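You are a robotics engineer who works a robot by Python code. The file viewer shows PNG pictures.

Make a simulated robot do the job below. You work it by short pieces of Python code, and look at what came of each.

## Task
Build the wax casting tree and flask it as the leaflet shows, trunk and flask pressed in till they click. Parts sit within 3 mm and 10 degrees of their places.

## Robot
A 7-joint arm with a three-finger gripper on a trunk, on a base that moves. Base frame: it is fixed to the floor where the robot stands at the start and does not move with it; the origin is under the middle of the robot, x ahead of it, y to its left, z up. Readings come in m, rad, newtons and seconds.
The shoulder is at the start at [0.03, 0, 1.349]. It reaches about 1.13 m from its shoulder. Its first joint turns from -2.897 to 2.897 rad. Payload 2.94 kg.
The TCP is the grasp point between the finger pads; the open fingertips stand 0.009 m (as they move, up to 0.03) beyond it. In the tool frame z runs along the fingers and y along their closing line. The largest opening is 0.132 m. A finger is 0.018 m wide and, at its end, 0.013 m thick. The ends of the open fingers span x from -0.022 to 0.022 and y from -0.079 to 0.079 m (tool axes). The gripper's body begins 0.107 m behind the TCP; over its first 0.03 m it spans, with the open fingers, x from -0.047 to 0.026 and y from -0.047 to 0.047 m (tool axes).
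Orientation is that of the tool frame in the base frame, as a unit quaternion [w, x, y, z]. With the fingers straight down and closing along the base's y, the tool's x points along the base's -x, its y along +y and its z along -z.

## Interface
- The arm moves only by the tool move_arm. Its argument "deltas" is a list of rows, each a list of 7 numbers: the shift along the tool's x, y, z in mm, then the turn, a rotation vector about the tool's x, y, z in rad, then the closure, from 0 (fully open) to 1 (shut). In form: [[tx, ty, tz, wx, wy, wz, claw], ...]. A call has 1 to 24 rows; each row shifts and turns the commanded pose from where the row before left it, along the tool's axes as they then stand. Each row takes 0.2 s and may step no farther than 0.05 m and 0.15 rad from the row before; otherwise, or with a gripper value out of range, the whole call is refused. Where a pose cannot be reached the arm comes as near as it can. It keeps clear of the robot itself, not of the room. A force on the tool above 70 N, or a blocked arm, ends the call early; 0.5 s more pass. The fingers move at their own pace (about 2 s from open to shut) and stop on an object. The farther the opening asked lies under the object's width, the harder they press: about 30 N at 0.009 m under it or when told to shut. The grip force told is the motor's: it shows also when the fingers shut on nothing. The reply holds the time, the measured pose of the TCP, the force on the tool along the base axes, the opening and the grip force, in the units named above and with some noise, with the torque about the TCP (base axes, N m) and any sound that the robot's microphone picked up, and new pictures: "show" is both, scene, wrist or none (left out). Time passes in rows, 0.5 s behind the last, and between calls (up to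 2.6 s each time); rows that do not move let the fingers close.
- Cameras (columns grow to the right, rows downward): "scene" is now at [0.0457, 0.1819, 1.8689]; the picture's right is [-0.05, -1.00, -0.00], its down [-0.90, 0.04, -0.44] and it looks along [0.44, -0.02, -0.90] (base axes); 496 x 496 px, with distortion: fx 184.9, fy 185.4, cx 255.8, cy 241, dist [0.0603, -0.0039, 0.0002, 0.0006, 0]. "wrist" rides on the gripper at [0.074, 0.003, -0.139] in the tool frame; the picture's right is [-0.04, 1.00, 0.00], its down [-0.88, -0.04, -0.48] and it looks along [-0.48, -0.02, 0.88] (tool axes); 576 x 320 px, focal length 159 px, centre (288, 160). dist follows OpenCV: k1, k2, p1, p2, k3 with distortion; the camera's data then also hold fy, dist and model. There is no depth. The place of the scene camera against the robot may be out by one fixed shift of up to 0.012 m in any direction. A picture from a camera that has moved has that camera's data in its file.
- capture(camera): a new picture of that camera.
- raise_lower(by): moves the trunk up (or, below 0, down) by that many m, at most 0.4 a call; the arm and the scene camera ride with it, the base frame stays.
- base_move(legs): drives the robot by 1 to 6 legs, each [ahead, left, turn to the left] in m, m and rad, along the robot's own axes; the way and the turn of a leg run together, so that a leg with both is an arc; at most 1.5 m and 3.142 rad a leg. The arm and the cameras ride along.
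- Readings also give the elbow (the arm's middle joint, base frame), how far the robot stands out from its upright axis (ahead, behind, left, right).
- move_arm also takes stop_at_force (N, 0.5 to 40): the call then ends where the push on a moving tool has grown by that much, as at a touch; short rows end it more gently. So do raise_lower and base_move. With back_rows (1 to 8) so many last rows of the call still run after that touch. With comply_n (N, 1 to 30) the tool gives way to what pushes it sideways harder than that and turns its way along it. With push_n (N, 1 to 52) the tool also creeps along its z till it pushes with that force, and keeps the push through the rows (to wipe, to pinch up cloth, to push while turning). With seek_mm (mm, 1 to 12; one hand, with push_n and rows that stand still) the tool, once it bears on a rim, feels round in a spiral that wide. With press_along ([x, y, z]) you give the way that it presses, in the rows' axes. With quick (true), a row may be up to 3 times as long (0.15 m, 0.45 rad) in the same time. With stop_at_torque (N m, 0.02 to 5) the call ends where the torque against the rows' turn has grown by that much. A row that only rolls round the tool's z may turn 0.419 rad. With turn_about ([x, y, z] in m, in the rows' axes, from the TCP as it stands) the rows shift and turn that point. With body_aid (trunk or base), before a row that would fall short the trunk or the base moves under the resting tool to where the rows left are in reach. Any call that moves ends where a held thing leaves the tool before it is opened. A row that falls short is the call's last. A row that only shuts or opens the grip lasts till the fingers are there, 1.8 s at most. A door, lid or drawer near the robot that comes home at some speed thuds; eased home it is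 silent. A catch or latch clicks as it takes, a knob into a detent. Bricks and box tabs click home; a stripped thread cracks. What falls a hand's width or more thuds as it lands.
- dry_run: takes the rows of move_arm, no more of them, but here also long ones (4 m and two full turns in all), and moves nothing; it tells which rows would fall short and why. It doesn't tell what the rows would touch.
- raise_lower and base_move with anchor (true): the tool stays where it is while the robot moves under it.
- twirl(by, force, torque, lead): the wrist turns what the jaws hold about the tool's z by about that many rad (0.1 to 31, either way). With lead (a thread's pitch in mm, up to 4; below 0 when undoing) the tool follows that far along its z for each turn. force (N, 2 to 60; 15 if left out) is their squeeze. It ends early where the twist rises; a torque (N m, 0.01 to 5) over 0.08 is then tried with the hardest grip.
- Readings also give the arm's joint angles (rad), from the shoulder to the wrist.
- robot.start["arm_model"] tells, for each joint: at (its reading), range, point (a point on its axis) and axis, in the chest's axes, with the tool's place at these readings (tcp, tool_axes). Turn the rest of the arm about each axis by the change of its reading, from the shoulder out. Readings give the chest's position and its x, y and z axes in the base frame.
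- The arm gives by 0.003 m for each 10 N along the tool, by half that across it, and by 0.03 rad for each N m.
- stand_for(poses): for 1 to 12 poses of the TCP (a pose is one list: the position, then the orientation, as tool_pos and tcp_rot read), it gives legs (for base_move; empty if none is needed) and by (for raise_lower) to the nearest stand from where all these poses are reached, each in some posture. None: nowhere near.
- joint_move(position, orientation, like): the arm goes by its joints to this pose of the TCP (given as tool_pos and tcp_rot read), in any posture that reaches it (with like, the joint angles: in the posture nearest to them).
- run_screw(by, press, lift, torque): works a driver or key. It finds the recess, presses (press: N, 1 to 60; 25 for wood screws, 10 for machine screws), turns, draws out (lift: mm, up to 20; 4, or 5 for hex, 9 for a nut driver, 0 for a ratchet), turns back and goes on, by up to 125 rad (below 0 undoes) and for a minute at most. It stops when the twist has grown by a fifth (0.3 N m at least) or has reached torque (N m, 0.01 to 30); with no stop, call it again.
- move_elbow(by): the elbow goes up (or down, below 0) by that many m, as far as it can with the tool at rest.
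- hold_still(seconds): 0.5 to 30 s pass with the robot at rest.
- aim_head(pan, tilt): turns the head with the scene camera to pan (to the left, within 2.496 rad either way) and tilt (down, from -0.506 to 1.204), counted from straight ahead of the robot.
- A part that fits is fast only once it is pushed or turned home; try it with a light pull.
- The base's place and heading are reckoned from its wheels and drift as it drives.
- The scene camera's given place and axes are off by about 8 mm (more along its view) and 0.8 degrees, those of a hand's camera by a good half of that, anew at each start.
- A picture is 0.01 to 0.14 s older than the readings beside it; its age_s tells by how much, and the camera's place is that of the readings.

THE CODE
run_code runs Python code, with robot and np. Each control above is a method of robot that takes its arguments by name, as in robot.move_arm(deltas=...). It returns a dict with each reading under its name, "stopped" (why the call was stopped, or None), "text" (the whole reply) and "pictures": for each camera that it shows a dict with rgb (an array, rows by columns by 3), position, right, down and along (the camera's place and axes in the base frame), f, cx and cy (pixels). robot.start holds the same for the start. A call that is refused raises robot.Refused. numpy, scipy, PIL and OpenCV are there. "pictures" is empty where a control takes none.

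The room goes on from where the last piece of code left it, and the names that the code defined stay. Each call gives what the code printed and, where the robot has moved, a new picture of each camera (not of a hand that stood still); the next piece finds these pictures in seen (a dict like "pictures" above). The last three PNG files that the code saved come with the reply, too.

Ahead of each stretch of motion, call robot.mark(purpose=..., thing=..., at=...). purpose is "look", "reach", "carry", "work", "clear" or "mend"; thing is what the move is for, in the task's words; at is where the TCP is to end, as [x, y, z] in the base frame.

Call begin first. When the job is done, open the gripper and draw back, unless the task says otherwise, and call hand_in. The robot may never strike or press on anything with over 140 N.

Request:
begin()

```text
The code runs in /workdir/runs/start0.
time_s: 0.0
tool_pos: [0.2136, -0.4755, 1.1884]
tcp_rot: [-0.001, 0.0, 1.0, 0.0]
ft_force: [0.0, 0.6, 0.3]
wrist_torque: [0.01, -0.01, 0.03]
finger_gap: 0.1322
gripper_force: 0.0
joint angles: [1.203, 0.106, 0.525, 1.742, 0.0, 0.766, -1.203]
elbow: [0.0968, -0.1759, 1.7286]
trunk travel left (down, up): [-0.413, 0.127]
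robot x, y, heading: [-0.0, 0.0027, -0.001]
stands out: [0.273, 0.27, 0.27, 0.564]
chest position: [0.0027, -0.0032, 1.3476]
chest axes: [[1.0, 0.0, -0.0018], [0.0, 1.0, 0.0024], [0.0018, -0.0024, 1.0]]
head pan, tilt: [-0.049, 1.11]
at 0 s; pictures: scene, wrist
```

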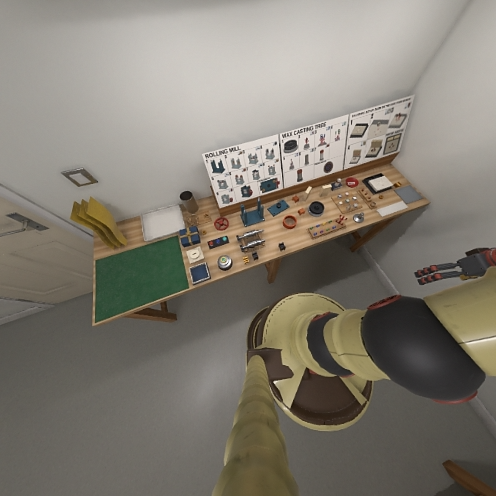

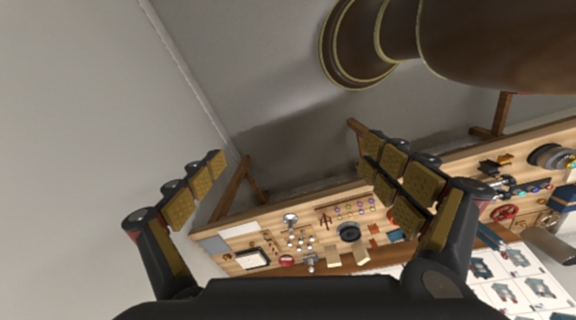

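```python
import numpy as np, cv2
from PIL import Image
print(robot.start.keys())
print(robot.start['text'])
print(robot.start['arm_model'])
p=robot.start['pictures']['scene']
print({k:v for k,v in p.items() if k!='rgb'})
print({k:v for k,v in robot.start['pictures']['wrist'].items() if k!='rgb'})
def crop(p,x0,y0,x1,y1,s,name):
    im=p['rgb'] if isinstance(p,dict) else p
    c=Image.fromarray(np.asarray(im).astype(np.uint8)).crop((x0,y0,x1,y1)).resize((int((x1-x0)*s),int((y1-y0)*s)),Image.LANCZOS)
    c.save(name)
crop(p,190,80,440,280,5,'a.png')
crop(robot.start['pictures']['wrist'],180,150,480,320,4,'b.png')
```

```text
dict_keys(['stopped', 'text', 'time_s', 'tool_pos', 'tcp_rot', 'ft_force', 'wrist_torque', 'finger_gap', 'gripper_force', 'joint angles', 'elbow', 'trunk travel left (down, up)', 'robot x, y, heading', 'stands out', 'chest position', 'chest axes', 'head pan, tilt', 'pictures', 'arm_model'])
time_s: 0.0
tool_pos: [0.2136, -0.4755, 1.1884]
tcp_rot: [-0.001, 0.0, 1.0, 0.0]
ft_force: [0.0, 0.6, 0.3]
wrist_torque: [0.01, -0.01, 0.03]
finger_gap: 0.1322
gripper_force: 0.0
joint angles: [1.203, 0.106, 0.525, 1.742, 0.0, 0.766, -1.203]
elbow: [0.0968, -0.1759, 1.7286]
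trunk travel left (down, up): [-0.413, 0.127]
robot x, y, heading: [-0.0, 0.0027, -0.001]
stands out: [0.273, 0.27, 0.27, 0.564]
chest position: [0.0027, -0.0032, 1.3476]
chest axes: [[1.0, 0.0, -0.0018], [0.0, 1.0, 0.0024], [0.0018, -0.0024, 1.0]]
head pan, tilt: [-0.049, 1.11]
{'at': [1.20201, 0.10629, 0.52604, 1.74114, 0.00017, 0.76637, -1.20236], 'range': [[-2.86234, 2.86234], [-1.46608, 2.05949], [-0.45379, 1.65806], [0.03491, 2.56563], [-2.86234, 2.86234], [-2.00713, 2.00713], [-3.00197, 3.00197]], 'point': [[0.0279, 0.0028, -0.1769], [0.0275, 0.0033, 0.0011], [0.0357, -0.0183, 0.2235], [0.0951, -0.1725, 0.3798], [0.1391, -0.2861, 0.314], [0.2097, -0.4685, 0.1127], [0.2099, -0.4688, 0.0427]], 'axis': [[0.0018, -0.0024, -1.0], [0.9328, 0.3604, 0.0008], [0.9328, 0.3604, 0.0008], [0.9328, 0.3604, 0.0008], [0.2517, -0.6498, -0.7173], [0.9329, 0.3603, 0.001], [0.0026, -0.0039, -1.0]], 'slides': [False, False, False, False, False, False, False], 'tcp': [0.2104, -0.4696, -0.1553], 'tool_axes': [[-1.0, -0.0001, -0.0026], [0.0, 1.0, -0.0039], [0.0026, -0.0039, -1.0]]}
{'position': array([0.0457, 0.1819, 1.8689]), 'right': array([-0.0488, -0.9988, -0.0023]), 'down': array([-0.8957,  0.0448, -0.4425]), 'along': array([ 0.442 , -0.0195, -0.8968]), 'f': 184.9, 'cx': 255.8, 'cy': 241.0, 'fy': 185.4, 'dist': array([ 0.0603, -0.0039,  0.0002,  0.0006,  0.    ]), 'model': 'radial', 'age_s': 0.039}
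{'position': array([ 0.1419, -0.4723,  1.3276]), 'right': array([0.0424, 0.9991, 0.0015]), 'down': array([ 0.8796, -0.0381,  0.4741]), 'along': array([ 0.4737, -0.0188, -0.8804]), 'f': 159.1, 'cx': 288.0, 'cy': 160.0, 'age_s': 0.034}
at 0 s; pictures: a.png, b.png
```

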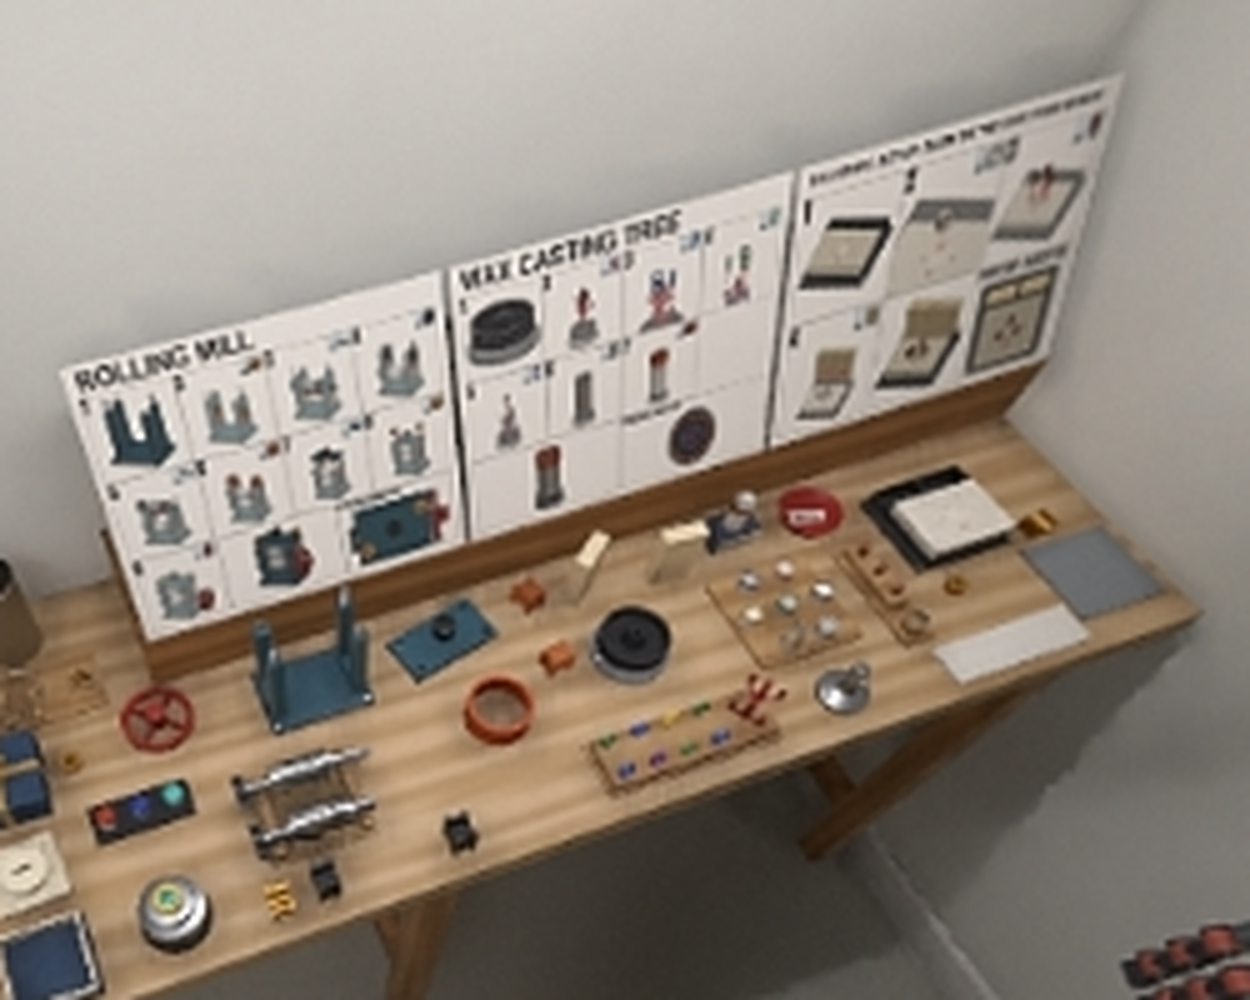

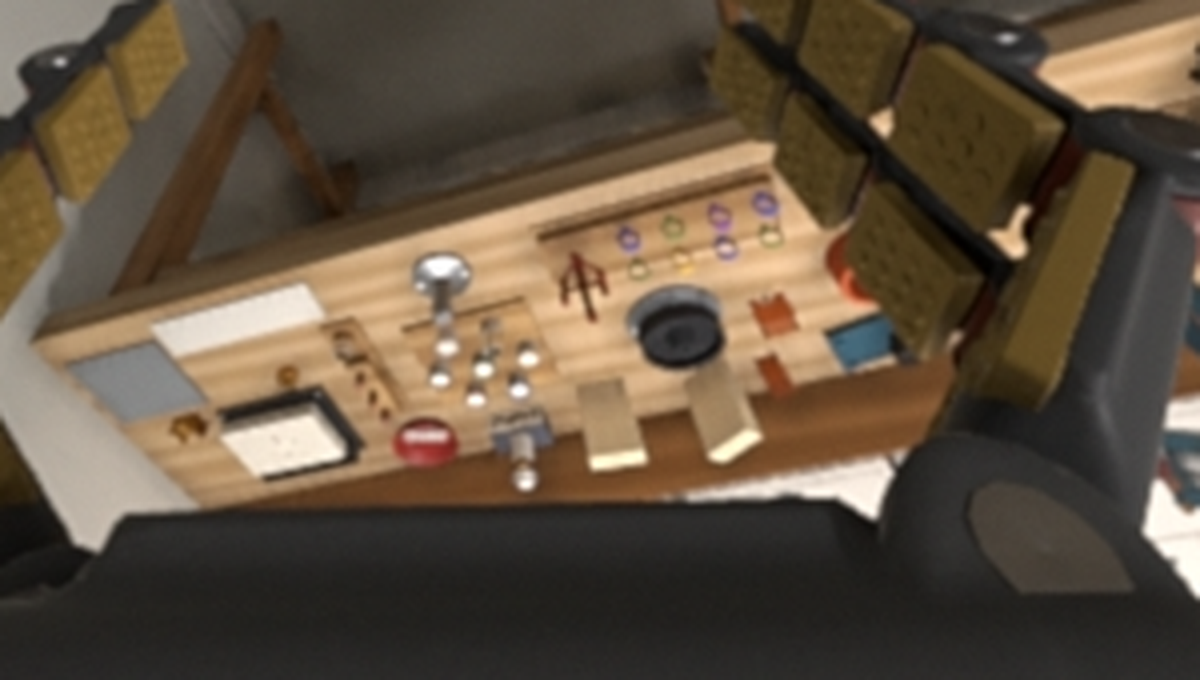

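```python
from scipy.spatial.transform import Rotation as Rot
np.set_printoptions(precision=4,suppress=True,linewidth=150)
def camR(p): return np.array([p['right'],p['down'],p['along']],float).T
def ray(p,u,v):
    f=p['f'];fy=p.get('fy',f)
    if 'dist' in p:
        K=np.array([[f,0,p['cx']],[0,fy,p['cy']],[0,0,1.]])
        x,y=cv2.undistortPointsIter(np.array([[[u,v]]],float),K,np.array(p['dist'],float),None,None,(3,100,1e-9))[0,0]
    else: x,y=(u-p['cx'])/f,(v-p['cy'])/fy
    d=camR(p)@np.array([x,y,1.]); return np.array(p['position'],float),d/np.linalg.norm(d)
def proj(p,X):
    X=np.atleast_2d(X).astype(float); c=(X-p['position'])@camR(p)
    f=p['f'];fy=p.get('fy',f)
    K=np.array([[f,0,p['cx']],[0,fy,p['cy']],[0,0,1.]])
    uv,_=cv2.projectPoints(c,np.zeros(3),np.zeros(3),K,np.array(p.get('dist',np.zeros(5)),float))
    return uv[:,0]
def tri(obs):
    A=np.zeros((3,3));b=np.zeros(3);R=[]
    for p,u,v in obs:
        o,d=ray(p,u,v);M=np.eye(3)-np.outer(d,d);A+=M;b+=M@o;R.append((o,M))
    X=np.linalg.solve(A,b)
    return X,[round(float(np.linalg.norm(M@(X-o))),4) for o,M in R]
def onz(p,u,v,z):
    o,d=ray(p,u,v);return o+d*(z-o[2])/d[2]
S0=robot.start['pictures']['scene'];W0=robot.start['pictures']['wrist']
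def s0(x,y):return (S0,190+x/5,80+y/5)
def w0(x,y):return (W0,180+x/4,150+y/4)
for n,a,b in [('base',(632,636),(680,337)),('corner',(1202,612),(33,343)),('red',(808,512),(425,441)),('bell',(842,692),(441,275)),('white',(960,683),(305,284)),('ring',(627,770),(765,204))]:
    print(n,tri([s0(*a),w0(*b)]))
```

```text
base (array([ 0.7468, -0.2377,  0.8891]), [0.0034, 0.0034])
corner (array([ 0.7429, -0.9367,  0.8796]), [0.0079, 0.0079])
red (array([ 0.9461, -0.5169,  0.8769]), [0.0047, 0.0047])
bell (array([ 0.6587, -0.4854,  0.8741]), [0.0022, 0.0022])
white (array([ 0.6588, -0.6233,  0.8806]), [0.0029, 0.0029])
ring (array([ 0.5512, -0.193 ,  0.8995]), [0.0007, 0.0007])
at 0 s; pictures: none, as the robot has not moved
```

```python
def planeview(p,O,U,V,w,h,res):
    # image col along U, row along V
    ii,jj=np.meshgrid(np.arange(int(w/res)),np.arange(int(h/res)))
    X=np.array(O)+ii.reshape(-1,1)*res*np.array(U)+jj.reshape(-1,1)*res*np.array(V)
    c=(X-p['position'])@camR(p); x=c[:,0]/c[:,2];y=c[:,1]/c[:,2]
    if 'dist' in p:
        k1,k2,p1,p2,k3=p['dist'];r2=x*x+y*y;k=1+k1*r2+k2*r2*r2+k3*r2**3
        x,y=x*k+2*p1*x*y+p2*(r2+2*x*x),y*k+p1*(r2+2*y*y)+2*p2*x*y
    u=x*p['f']+p['cx'];v=y*p.get('fy',p['f'])+p['cy']
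    u[c[:,2]<=0]=-10
    return cv2.remap(np.asarray(p['rgb']).astype(np.uint8),u.reshape(ii.shape).astype(np.float32),v.reshape(ii.shape).astype(np.float32),cv2.INTER_CUBIC)
im=planeview(S0,[1.2,1.1,0.87],[0,-1,0],[-1,0,0],2.2,1.3,0.0016)
Image.fromarray(im).save('a.png')
for uv in [(93,324),(430.4,202.4),(93,235),(391,164)]:
    print(onz(S0,*uv,0.87))
```

```text
[0.1389 0.9544 0.87  ]
[ 0.7551 -0.9595  0.87  ]
[0.6254 1.1172 0.87  ]
[ 1.1063 -0.8431  0.87  ]
at 0 s; pictures: a.png
```

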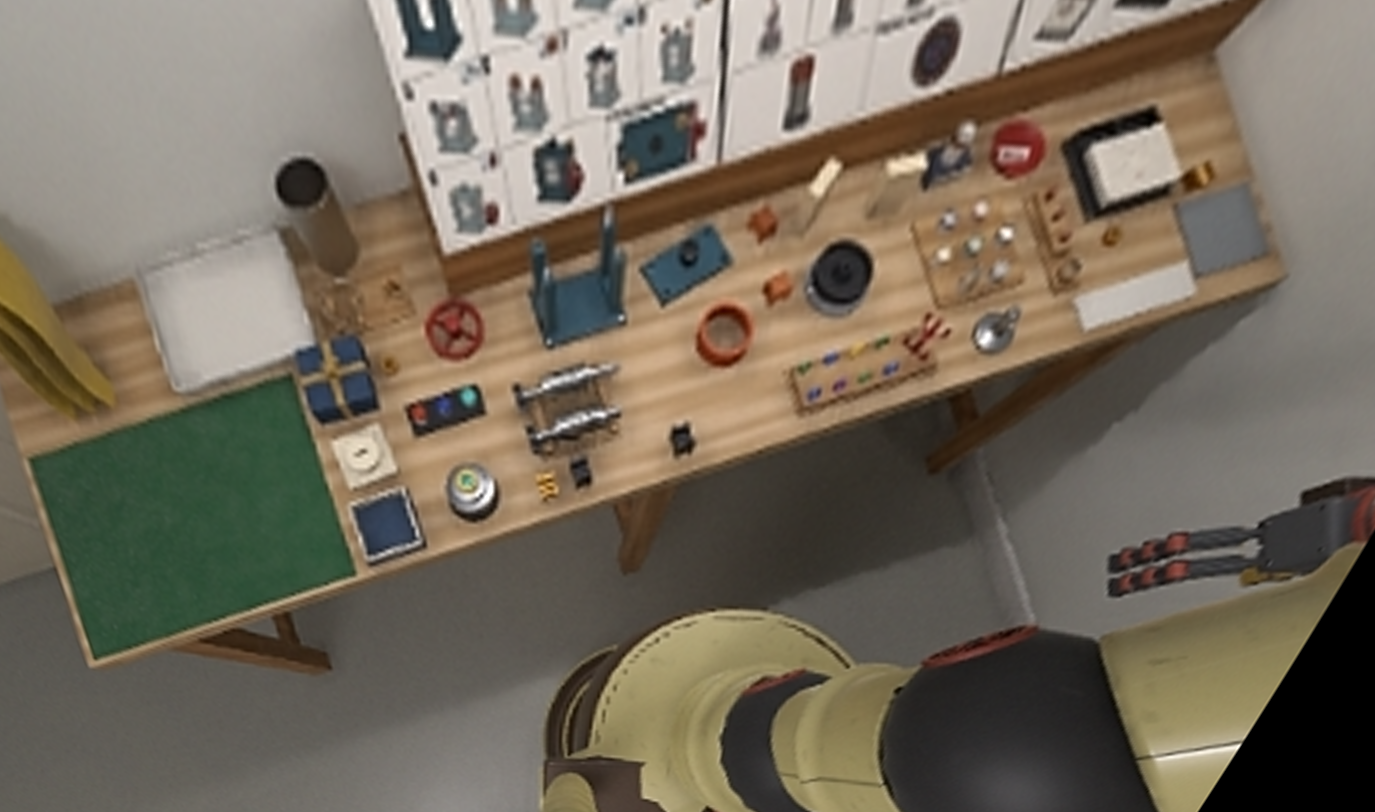

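```python
def cap(cam,n=1):
    ims=[];ps=[]
    for i in range(n):
        r=robot.capture(camera=cam);p=r['pictures'][cam];ims.append(np.asarray(p['rgb']).astype(float));ps.append(p)
    q=dict(ps[-1]);q['rgb']=np.clip(np.mean(ims,0)+.5,0,255).astype(np.uint8);q['flt']=np.mean(ims,0)
    for k in ['position','right','down','along']: q[k]=np.mean([p[k] for p in ps],0)
    q['r']={k:v for k,v in r.items() if k!='pictures'}
    return q
S1=cap('scene',6)
print(S1['r'])
crop(S1,270,110,360,195,12,'a.png')
crop(S1,160,170,360,290,7,'b.png')
```

```text
{'stopped': None, 'text': 'taken', 'taken': ''}
at 0 s; pictures: a.png, b.png
```

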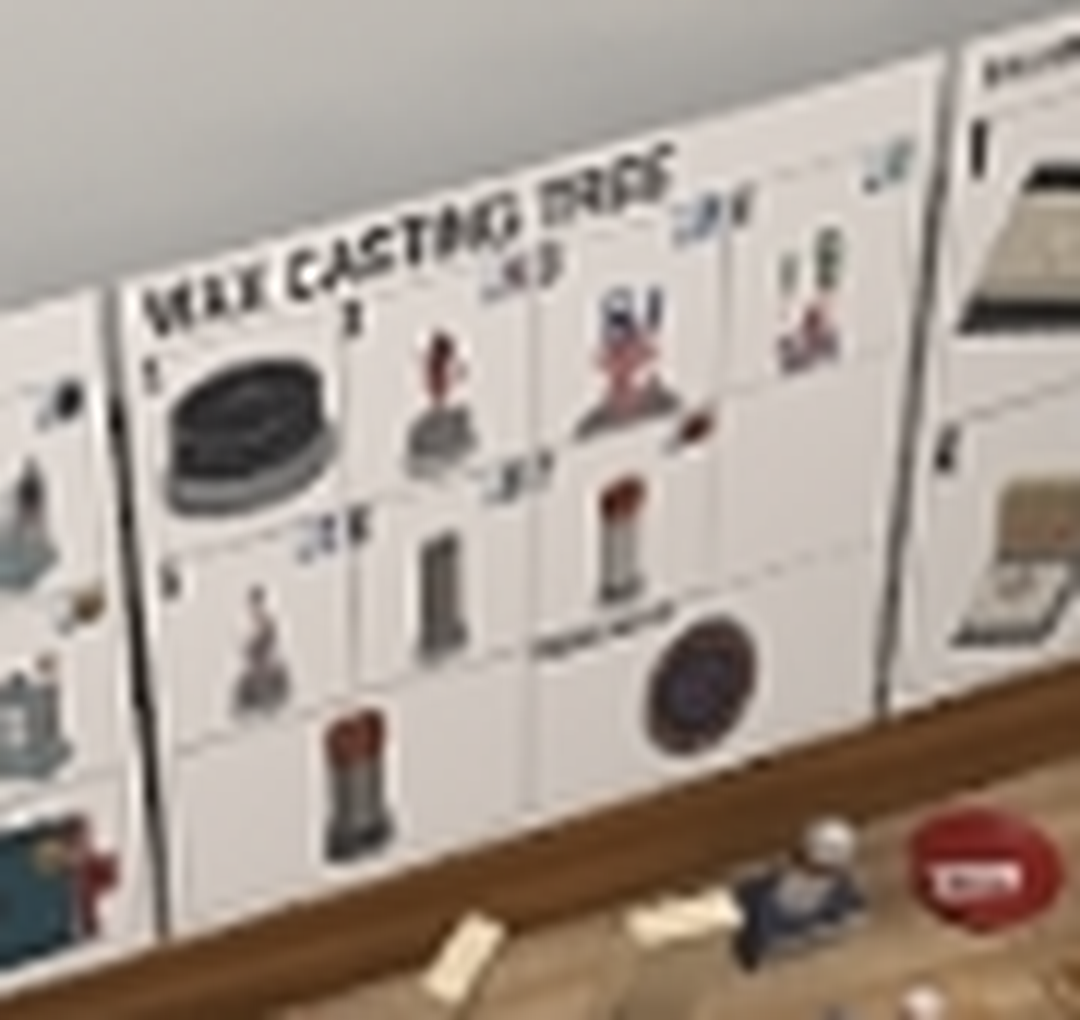

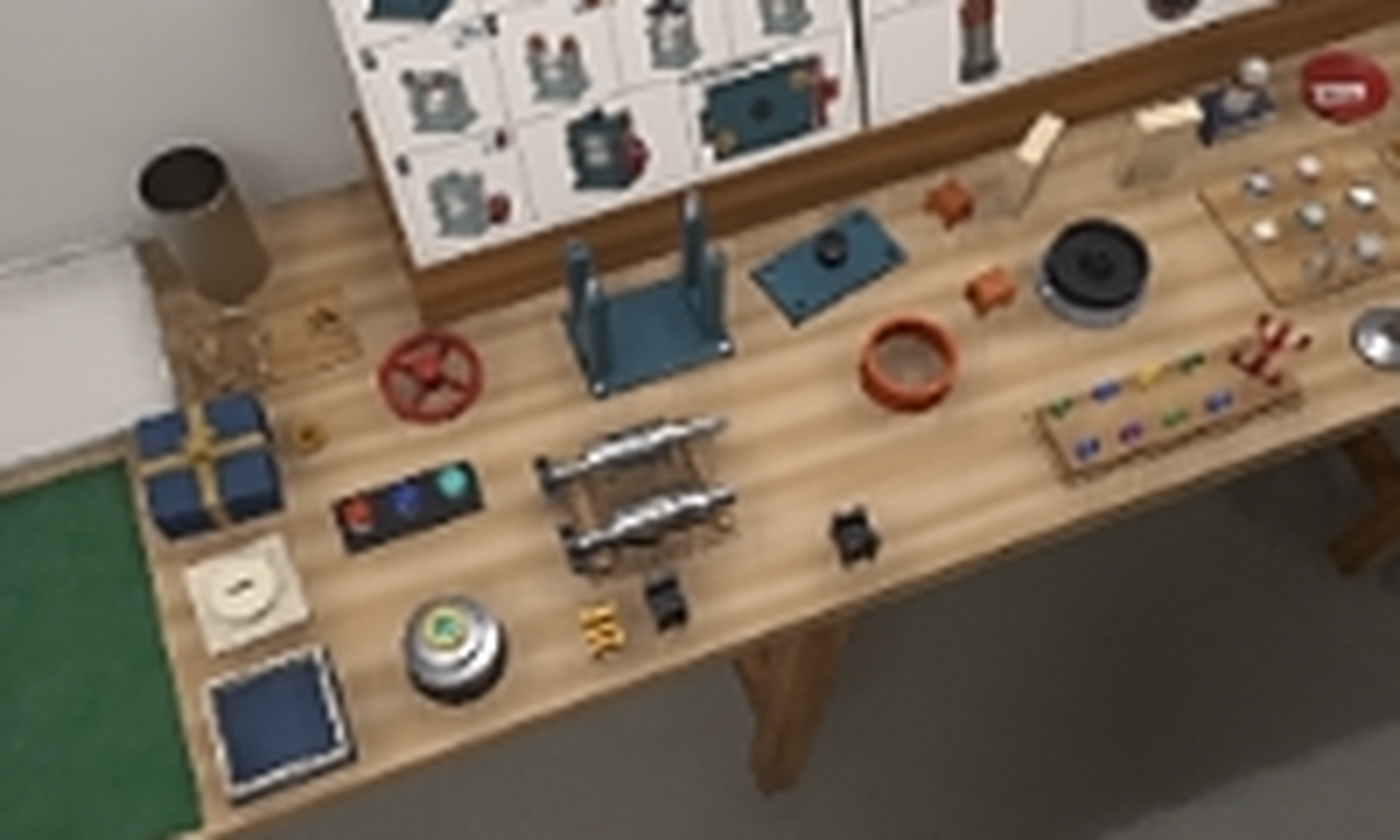

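```python
TH=0.311
B=np.array([[np.cos(TH),-np.sin(TH),0],[np.sin(TH),np.cos(TH),0],[0,0,1]]) # bench->world
for uv in [(362,255),(395,297),(450,470),(470,490),(445,462)]:
    print(uv,onz(S0,*uv,0.0)@B,onz(S0,*uv,0.45)@B)
for uv in [(150,5),(238,155)]: print('w',onz(W0,*uv,0.0)@B)
print('stand foot',onz(S0,160+425/7,170+320/7,0.87)@B,onz(S0,391,164,0.87)@B)
print('flask foot',onz(S0,160+235/7,170+315/7,0.87)@B)
print('leaflet corner',tri([s0(470,540),w0(893,457)])[0]@B)
for uv in [(190+455/5,80+270/5),(190+790/5,80+173/5),(190+472/5,80+540/5),(190+765/5,80+450/5)]:
    o,d=ray(S0,*uv);o=o@B;d=d@B
    print([o+d*(dd-o[0])/d[0] for dd in (0.82,0.85,0.9)])
crop(S0,380,380,496,496,6,'a.png')
```

```text
(362, 255) [ 0.4094 -1.1607  0.    ] [ 0.3347 -0.8429  0.45  ]
(395, 297) [-0.0559 -1.1889  0.    ] [-0.0185 -0.8643  0.45  ]
(450, 470) [-1.042  -0.7617  0.    ] [-0.7672 -0.54    0.45  ]
(470, 490) [-1.1406 -0.807   0.    ] [-0.8421 -0.5743  0.45  ]
(445, 462) [-1.0062 -0.7608  0.    ] [-0.74   -0.5393  0.45  ]
w [-0.661 -1.164  0.   ]
w [ 0.4508 -1.1572  0.    ]
stand foot [0.8106 0.1355 0.87  ] [ 0.7952 -1.1412  0.87  ]
flask foot [0.8765 0.2967 0.87  ]
leaflet corner [ 0.8004 -0.2898  0.9602]
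[array([ 0.82  , -0.2326,  1.3157]), array([ 0.85  , -0.2489,  1.2927]), array([ 0.9   , -0.276 ,  1.2544])]
[array([ 0.82  , -0.5743,  1.3195]), array([ 0.85  , -0.6049,  1.2966]), array([ 0.9   , -0.6557,  1.2585])]
[array([ 0.82  , -0.3072,  0.9407]), array([ 0.85  , -0.3266,  0.9021]), array([ 0.9   , -0.3589,  0.8377])]
[array([ 0.82  , -0.7366,  0.9384]), array([ 0.85  , -0.7739,  0.8997]), array([ 0.9   , -0.8361,  0.8351])]
at 0 s; pictures: a.png
```

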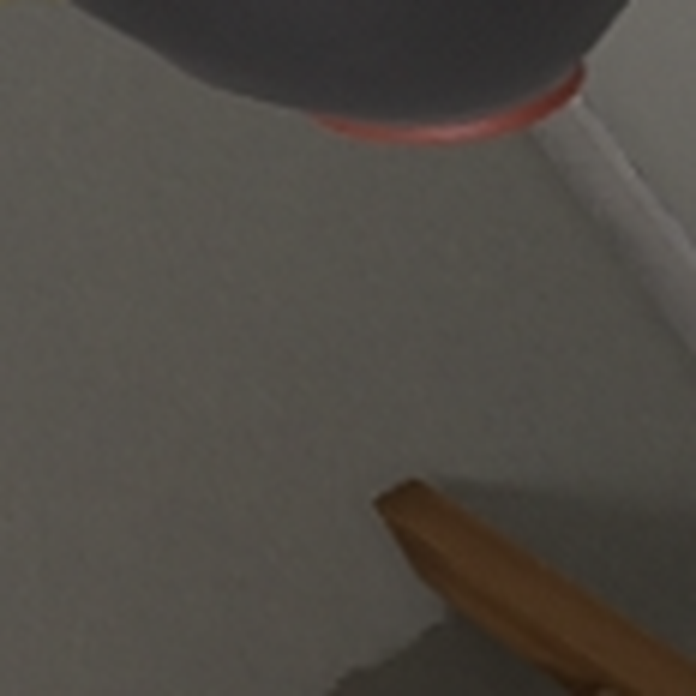

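```python
last=dict(robot.start)
def upd(r,pr=True):
    global last
    for k,v in r.items(): last[k]=v
    if pr: print(r['text'])
    return r
def leg_to(d,l,th):
    x,y,h=last['robot x, y, heading'];T=B@np.array([d,l,0]);dx=T[:2]-[x,y]
    loc=np.array([[np.cos(h),np.sin(h)],[-np.sin(h),np.cos(h)]])@dx;t=th-h
    if abs(t)>1e-4:
        V=np.array([[np.sin(t)/t,-(1-np.cos(t))/t],[(1-np.cos(t))/t,np.sin(t)/t]]);loc=np.linalg.solve(V,loc)
    return [float(loc[0]),float(loc[1]),float(t)]
lg=leg_to(0.03,-0.37,TH);print(lg)
robot.mark(purpose='reach',thing='wax trunk',at=list(B@np.array([0.03+0.2136,-0.37-0.4755,1.188])))
r=upd(robot.base_move(legs=[lg]))
S2=cap('scene',6)
crop(S2,190,80,390,260,6,'a.png')
```

```text
[0.08705772252754343, -0.364992160993902, 0.312]
time_s: 3.0
tool_pos: [0.4974, -0.731, 1.1876]
tcp_rot: [-0.002, -0.159, 0.987, 0.002]
ft_force: [-0.6, -0.1, 0.1]
wrist_torque: [-0.02, 0.03, 0.02]
finger_gap: 0.1322
gripper_force: 0.1
joint angles: [1.203, 0.108, 0.525, 1.738, 0.0, 0.77, -1.201]
elbow: [0.2927, -0.4846, 1.7275]
trunk travel left (down, up): [-0.413, 0.127]
robot x, y, heading: [0.1431, -0.3457, 0.318]
stands out: [0.273, 0.281, 0.27, 0.565]
chest position: [0.148, -0.3487, 1.3485]
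chest axes: [[0.95, 0.3121, -0.002], [-0.3121, 0.95, 0.0031], [0.0029, -0.0024, 1.0]]
head pan, tilt: [-0.049, 1.11]
at 3 s; pictures: scene, wrist, a.png
```

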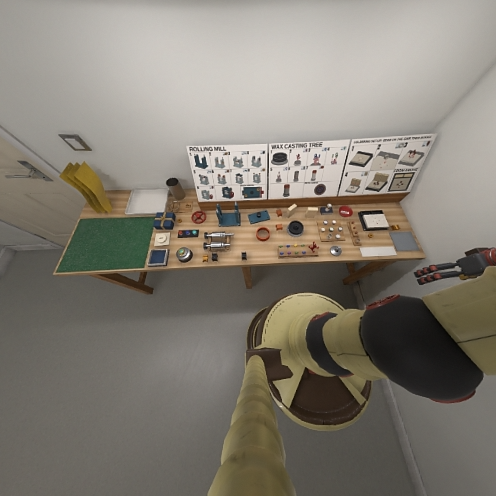

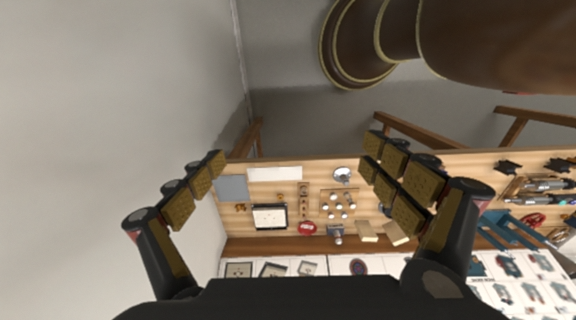

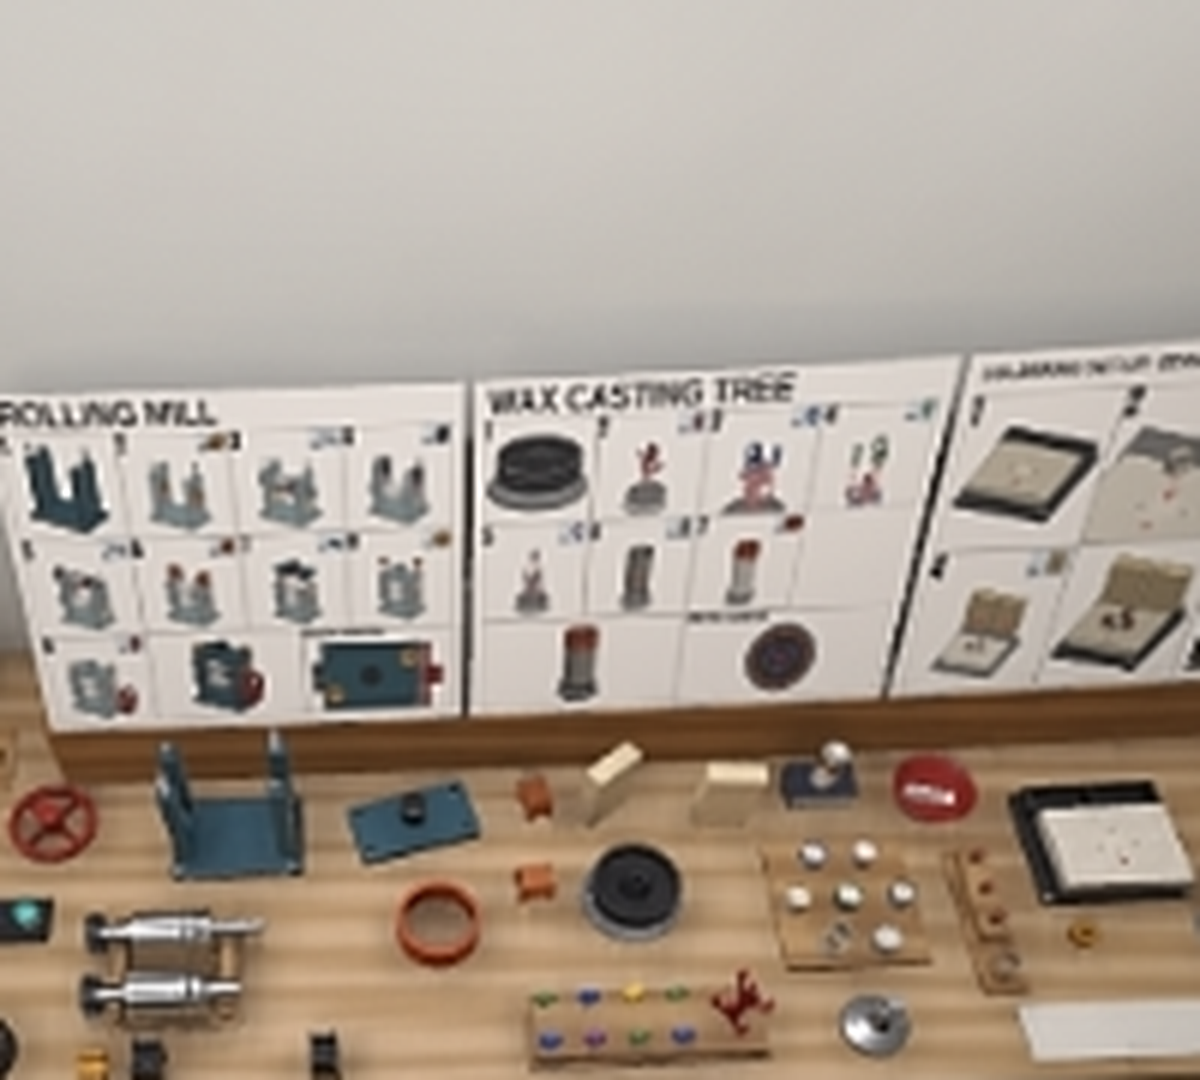

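```python
def s2(x,y):return (S2,190+x/6-.5,80+y/6-.5)
def s0(x,y):return (S0,190+x/5-.5,80+y/5-.5)
for n,a,b in [('TL',(452,270),(474,382)),('TR',(792,172),(962,355)),('BL',(472,540),(469,716)),('BR',(766,450),(882,698)),('base',(632,636),(634,884)),('collar',(499,708),(438,920))]:
    X,e=tri([s0(*a),s2(*b)]);print(n,X@B,e)
from scipy.spatial.transform import Slerp
from scipy.interpolate import PchipInterpolator
def q2R(q): return Rot.from_quat([q[1],q[2],q[3],q[0]]).as_matrix()
def pose():  # measured, bench frame
    return np.array(last['tool_pos'])@B, B.T@q2R(last['tcp_rot'])
R0=np.diag([-1.,1,-1])
def ori(yaw=0,pitch=0):
    return Rot.from_euler('z',yaw,degrees=True).as_matrix()@Rot.from_euler('y',-pitch,degrees=True).as_matrix()@R0
grip=0.0
def rows_from(P,Rs,p0,r0,G):
    rows=[]
    for p,r,g in zip(P,Rs,G):
        t=r0.T@(p-p0)*1000;w=Rot.from_matrix(r0.T@r).as_rotvec()
        rows.append([*map(float,t),*map(float,w),float(g)]);p0,r0=p,r
    return rows
def plan(wps,g=None,step=0.04,astep=0.12,blend=0.04,start=None,ease=True):
    # wps: list of (pos,R or None); corners are rounded
    p0,r0=start if start is not None else pose()
    Ps=[p0];Rs=[r0]
    for p,r in wps: Ps.append(np.array(p,float));Rs.append(Rs[-1] if r is None else r)
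    L=[max(np.linalg.norm(Ps[i+1]-Ps[i])/step,Rot.from_matrix(Rs[i].T@Rs[i+1]).magnitude()/astep,1e-3) for i in range(len(wps))]
    s=np.r_[0,np.cumsum(L)];sl=Slerp(s,Rot.from_matrix(np.array(Rs)));Ps=np.array(Ps)
    def lin(u): return np.array([np.interp(u,s,Ps[:,k]) for k in range(3)])
    def pos(u):
        for i in range(1,len(s)-1):
            b=min(blend/step,L[i-1]/2,L[i]/2)
            if abs(u-s[i])<b:
                t=(u-s[i]+b)/(2*b);return (1-t)**2*lin(s[i]-b)+2*t*(1-t)*Ps[i]+t*t*lin(s[i]+b)
        return lin(u)
    n=int(np.ceil(s[-1]))
    w=np.ones(n)
    if ease and n>=2: w=np.r_[0.5,np.ones(n-1),0.5]
    U=np.minimum(np.cumsum(w)/w.sum()*s[-1],s[-1])
    gg=grip if g is None else g
    return rows_from([pos(u) for u in U],sl(U).as_matrix(),p0,r0,[gg]*len(U)),(Ps[-1],Rs[-1])
cmd=None
def st():
    p,r=pose();e=Rot.from_matrix(r@R0.T).as_euler('ZYX',degrees=True)
    print('t',last['time_s'],'p',p,'yaw,pitch,roll',np.round([e[0],-e[1],e[2]],2),'F',np.round(np.array(last['ft_force'])@B,1),'T',np.round(np.array(last['wrist_torque'])@B,2),'gap',last['finger_gap'],'gf',last['gripper_force'],'stop',last['stopped'])
KNOWN=('time_s','tool_pos','tcp_rot','ft_force','wrist_torque','finger_gap','gripper_force','joint angles','elbow','trunk travel','robot x','stands out','chest','head pan')
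def extra(r):
    for l in r['text'].split('\n'):
        if not l.startswith(KNOWN): print('  >>',l)
def run(rows,**kw):
    global grip
    for i in range(0,len(rows),24):
        r=upd(robot.move_arm(deltas=rows[i:i+24],**kw),False);grip=rows[min(i+23,len(rows)-1)][6];extra(r)
        if r['stopped']: break
    st();return r
def mark(purpose,thing,p): robot.mark(purpose=purpose,thing=thing,at=[float(v) for v in B@np.array(p,float)])
rows,end=plan([((0.55,-0.65,1.24),ori(0,35)),((0.765,-0.52,1.265),ori(0,70))])
print(len(rows));print(robot.dry_run(deltas=rows)['text'])
```

```text
TL [ 0.9401 -0.2905  1.2298] [0.0015, 0.0015]
TR [ 0.9549 -0.7081  1.2223] [0.0011, 0.0011]
BL [ 0.8026 -0.2917  0.9687] [0.0004, 0.0004]
BR [ 0.8015 -0.7081  0.969 ] [0.0006, 0.0006]
base [ 0.6397 -0.4508  0.8989] [0.0005, 0.0005]
collar [ 0.6079 -0.2511  0.8928] [0.0019, 0.0019]
17
every row is in reach
at 3 s; pictures: scene, wrist
```

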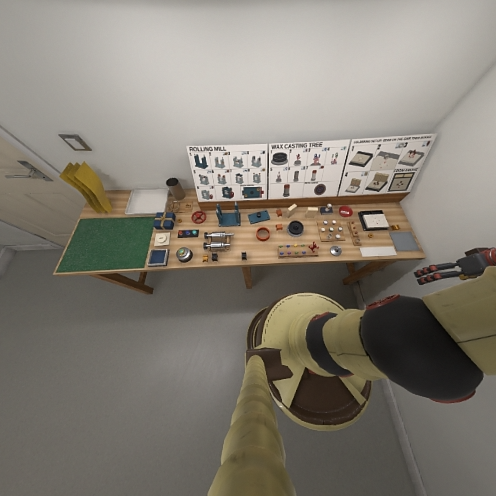

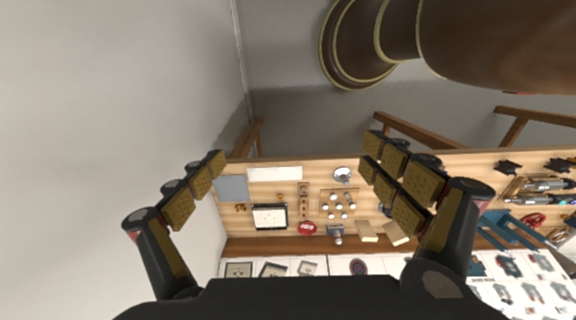

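```python
tgt=(0.88,-0.53,1.228)
rows,end=plan([(tgt,ori(0,50))])
print(len(rows));print(robot.dry_run(deltas=rows)['text'])
mark('look','leaflet',tgt)
run(rows)
W1=cap('wrist',8)
def bv(p,O,U,V,w,h,res): return planeview(p,B@np.array(O,float),B@np.array(U,float),B@np.array(V,float),w,h,res)
Image.fromarray(bv(W1,[0.947,-0.28,1.226],[0,-1,0],[-0.491,0,-0.871],0.44,0.30,0.0003)).save('a.png')
```

```text
19
every row is in reach
  >> joints allow a turn about the tool's z of: [5.236, -2.443]
t 7.5 p [ 0.882  -0.5278  1.2309] yaw,pitch,roll [ 0.03 49.97 -0.45] F [ 0.9 -0.6  0.2] T [-0.01 -0.05  0.01] gap 0.1322 gf 0.0 stop None
at 7 s; pictures: scene, wrist, a.png
```

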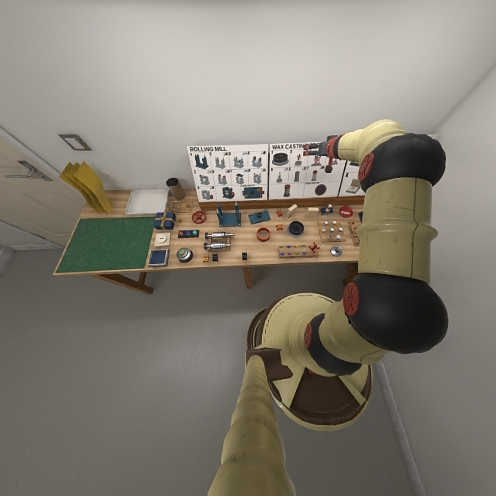

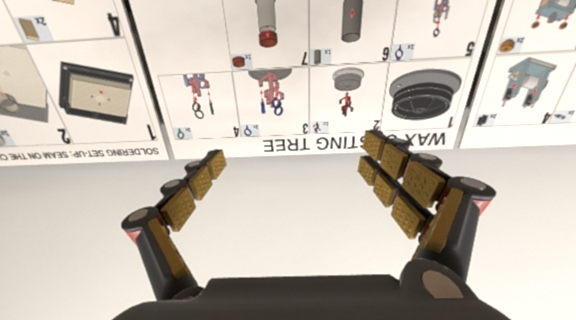

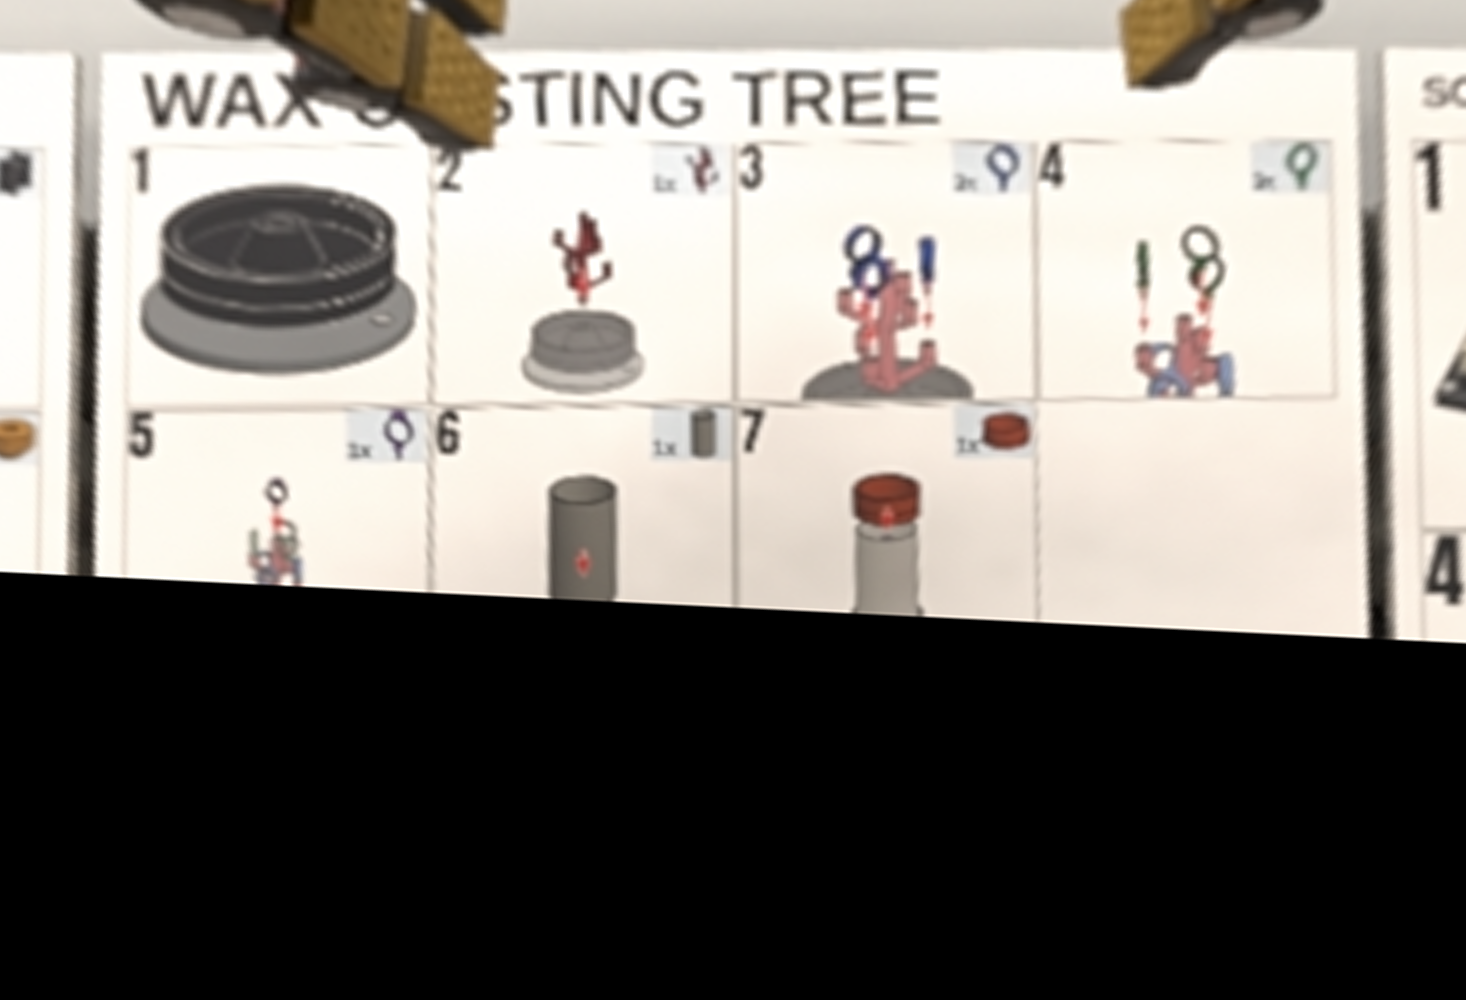

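```python
W1=cap('wrist',24)
def sharp(p,sig=0.8,it=15):
    from scipy.ndimage import gaussian_filter as gf
    a=p['flt'] if 'flt' in p else np.asarray(p['rgb']).astype(float)
    e=a.copy()
    for i in range(it):
        e=e+gf(a-gf(e,(sig,sig,0)),(sig,sig,0));e=np.clip(e,0,255)
    q=dict(p);q['rgb']=e.astype(np.uint8);return q
Ws=sharp(W1)
LU=np.array([0,-1,0.]);LV=np.array([-0.491,0,-0.871]);LO=np.array([0.947,-0.28,1.226])
Image.fromarray(bv(Ws,LO+LU*0.03+LV*0.04,LU,LV,0.19,0.085,0.00012)).save('a.png')
Image.fromarray(bv(Ws,LO+LU*0.22+LV*0.04,LU,LV,0.19,0.085,0.00012)).save('b.png')
Image.fromarray(bv(Ws,LO+LU*0.03+LV*0.115,LU,LV,0.29,0.075,0.00018)).save('c.png')
```

```text
at 7 s; pictures: a.png, b.png, c.png
```

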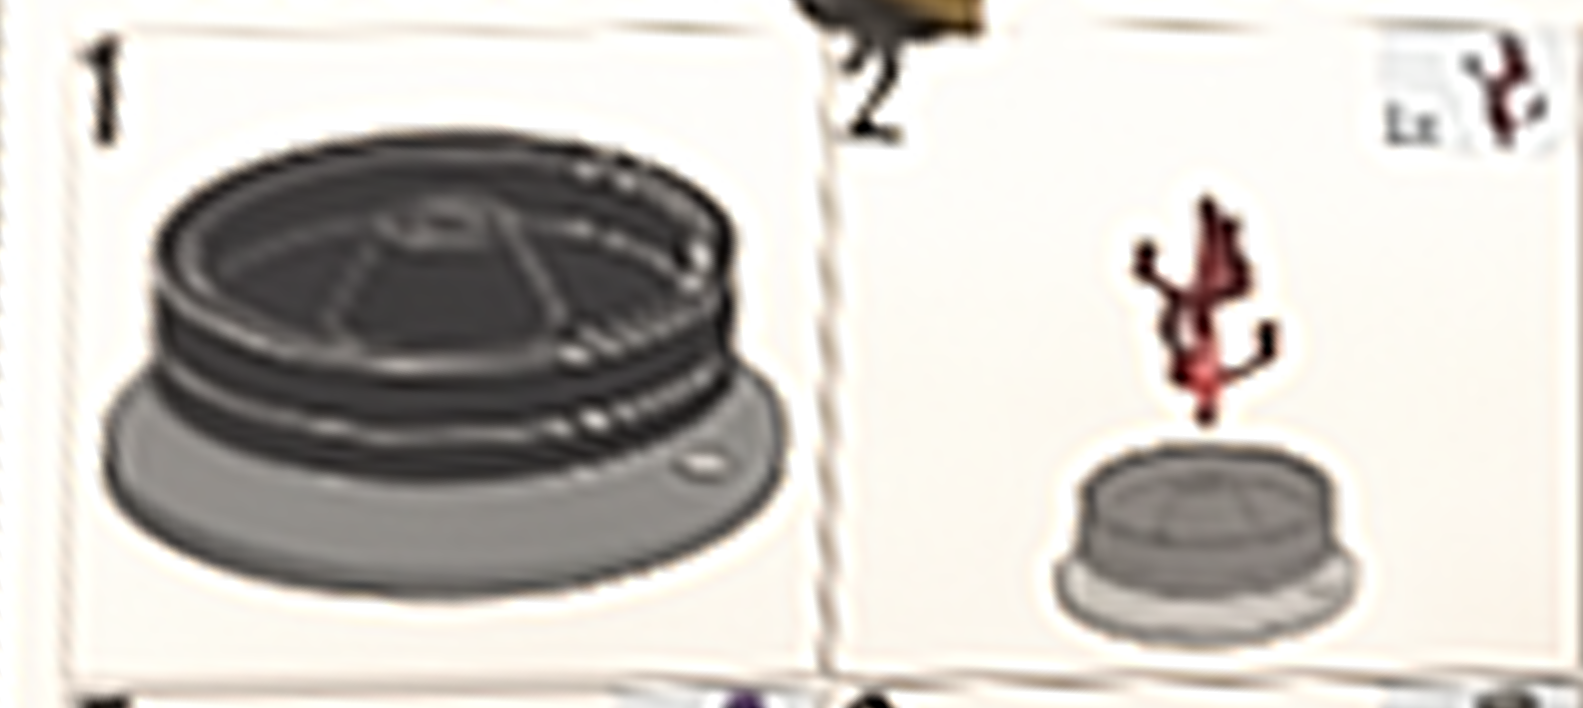

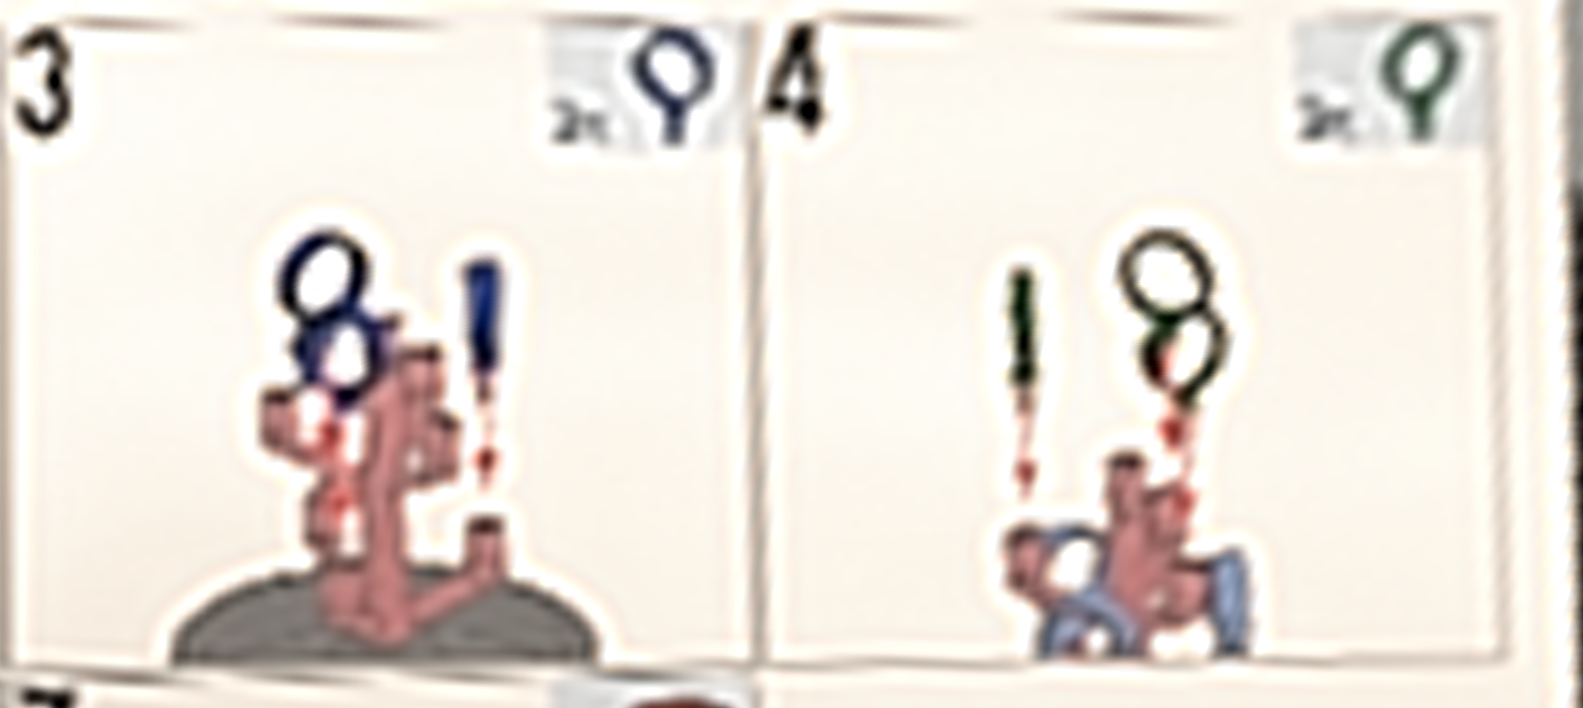

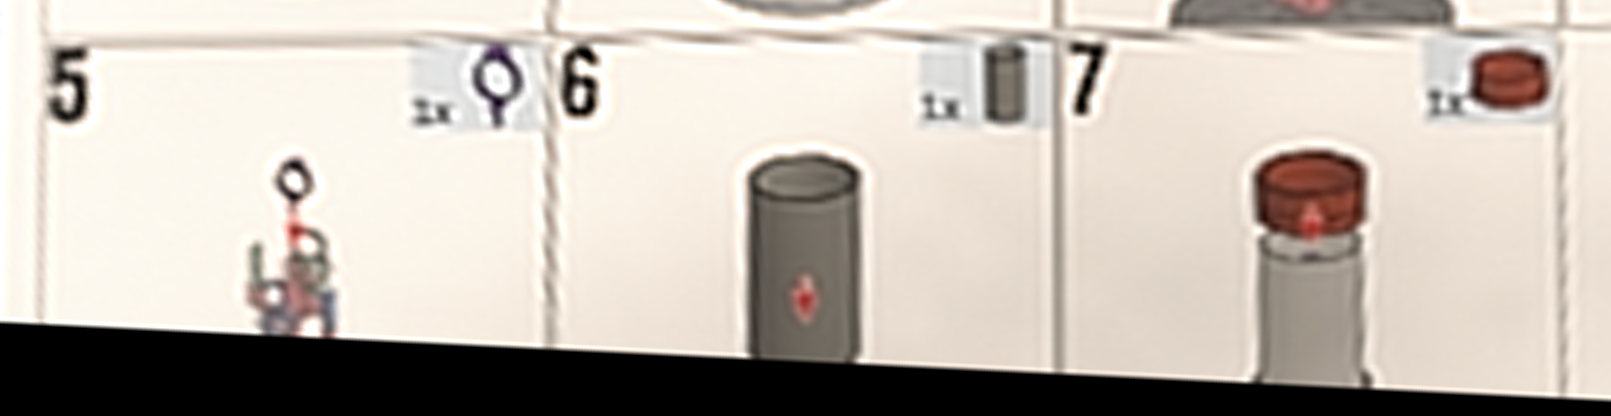

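```python
def lp(x,y): return proj(W1,B@(LO+LU*x*0.0003+LV*y*0.0003))[0]
for n,a,b,c in [('TL',(452,270),(474,382),(103,52)),('TR',(792,172),(962,355),(1357,47)),('collar',(658,358),(746,552),(886,500)),('base1',(502,325),(538,465),(278,255))]:
    X,e=tri([s0(*a),s2(*b),(W1,*lp(*c))]);print(n,X@B,e,(X@B-LO)@[-.871,0,.491])
    X,e=tri([s2(*b),(W1,*lp(*c))]);print(n,X@B,e,(X@B-LO)@[-.871,0,.491])
X,e=tri([s0(692,435),s2(780,656)]);print(X@B,e)
print(last['joint angles'],last['elbow'])
```

```text
TL [ 0.9572 -0.2958  1.2136] [0.0043, 0.0053, 0.0056] -0.014984698045681534
TL [ 0.9619 -0.2918  1.2106] [0.0042, 0.0042] -0.020556961160600185
TR [ 0.9751 -0.7207  1.2071] [0.0062, 0.0015, 0.0056] -0.03372969873042102
TR [ 0.9855 -0.7242  1.2023] [0.0015, 0.0015] -0.04518563820500982
collar [ 0.8741 -0.5463  1.0973] [0.0016, 0.0018, 0.002] 0.0003633695411677474
collar [ 0.8645 -0.544   1.1067] [0.0007, 0.0007] 0.013284168276493093
base1 [ 0.9245 -0.3531  1.1566] [0.0027, 0.0033, 0.0052] -0.01451095120242266
base1 [ 0.9262 -0.3515  1.1542] [0.004, 0.004] -0.01714160018807008
[ 0.8259 -0.598   1.0099] [0.0005, 0.0005]
[0.255, 0.241, 0.908, 1.072, 1.258, 0.192, -1.412] [0.4449, -0.3169, 1.6231]
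at 7 s; pictures: none, as the robot has not moved
```

```python
tgt=(0.828,-0.585,1.10)
rows,end=plan([(tgt,ori(0,50))])
print(len(rows));print(robot.dry_run(deltas=rows)['text'])
mark('look','leaflet',tgt)
run(rows)
W2=cap('wrist',24)
Image.fromarray(bv(W2,LO,LU,LV,0.44,0.32,0.0003)).save('a.png')
Image.fromarray(bv(sharp(W2,0.7,5),LO+LU*0.26+LV*0.19,LU,LV,0.12,0.11,0.0001)).save('b.png')
```

```text
5
every row is in reach
  >> joints allow a turn about the tool's z of: [5.585, -1.571]
t 8.9 p [ 0.8264 -0.5842  1.0962] yaw,pitch,roll [ 0.16 50.08  0.11] F [-0.1 -0.3 -0.3] T [0.01 0.04 0.03] gap 0.1322 gf 0.1 stop None
at 9 s; pictures: scene, wrist, a.png, b.png
```

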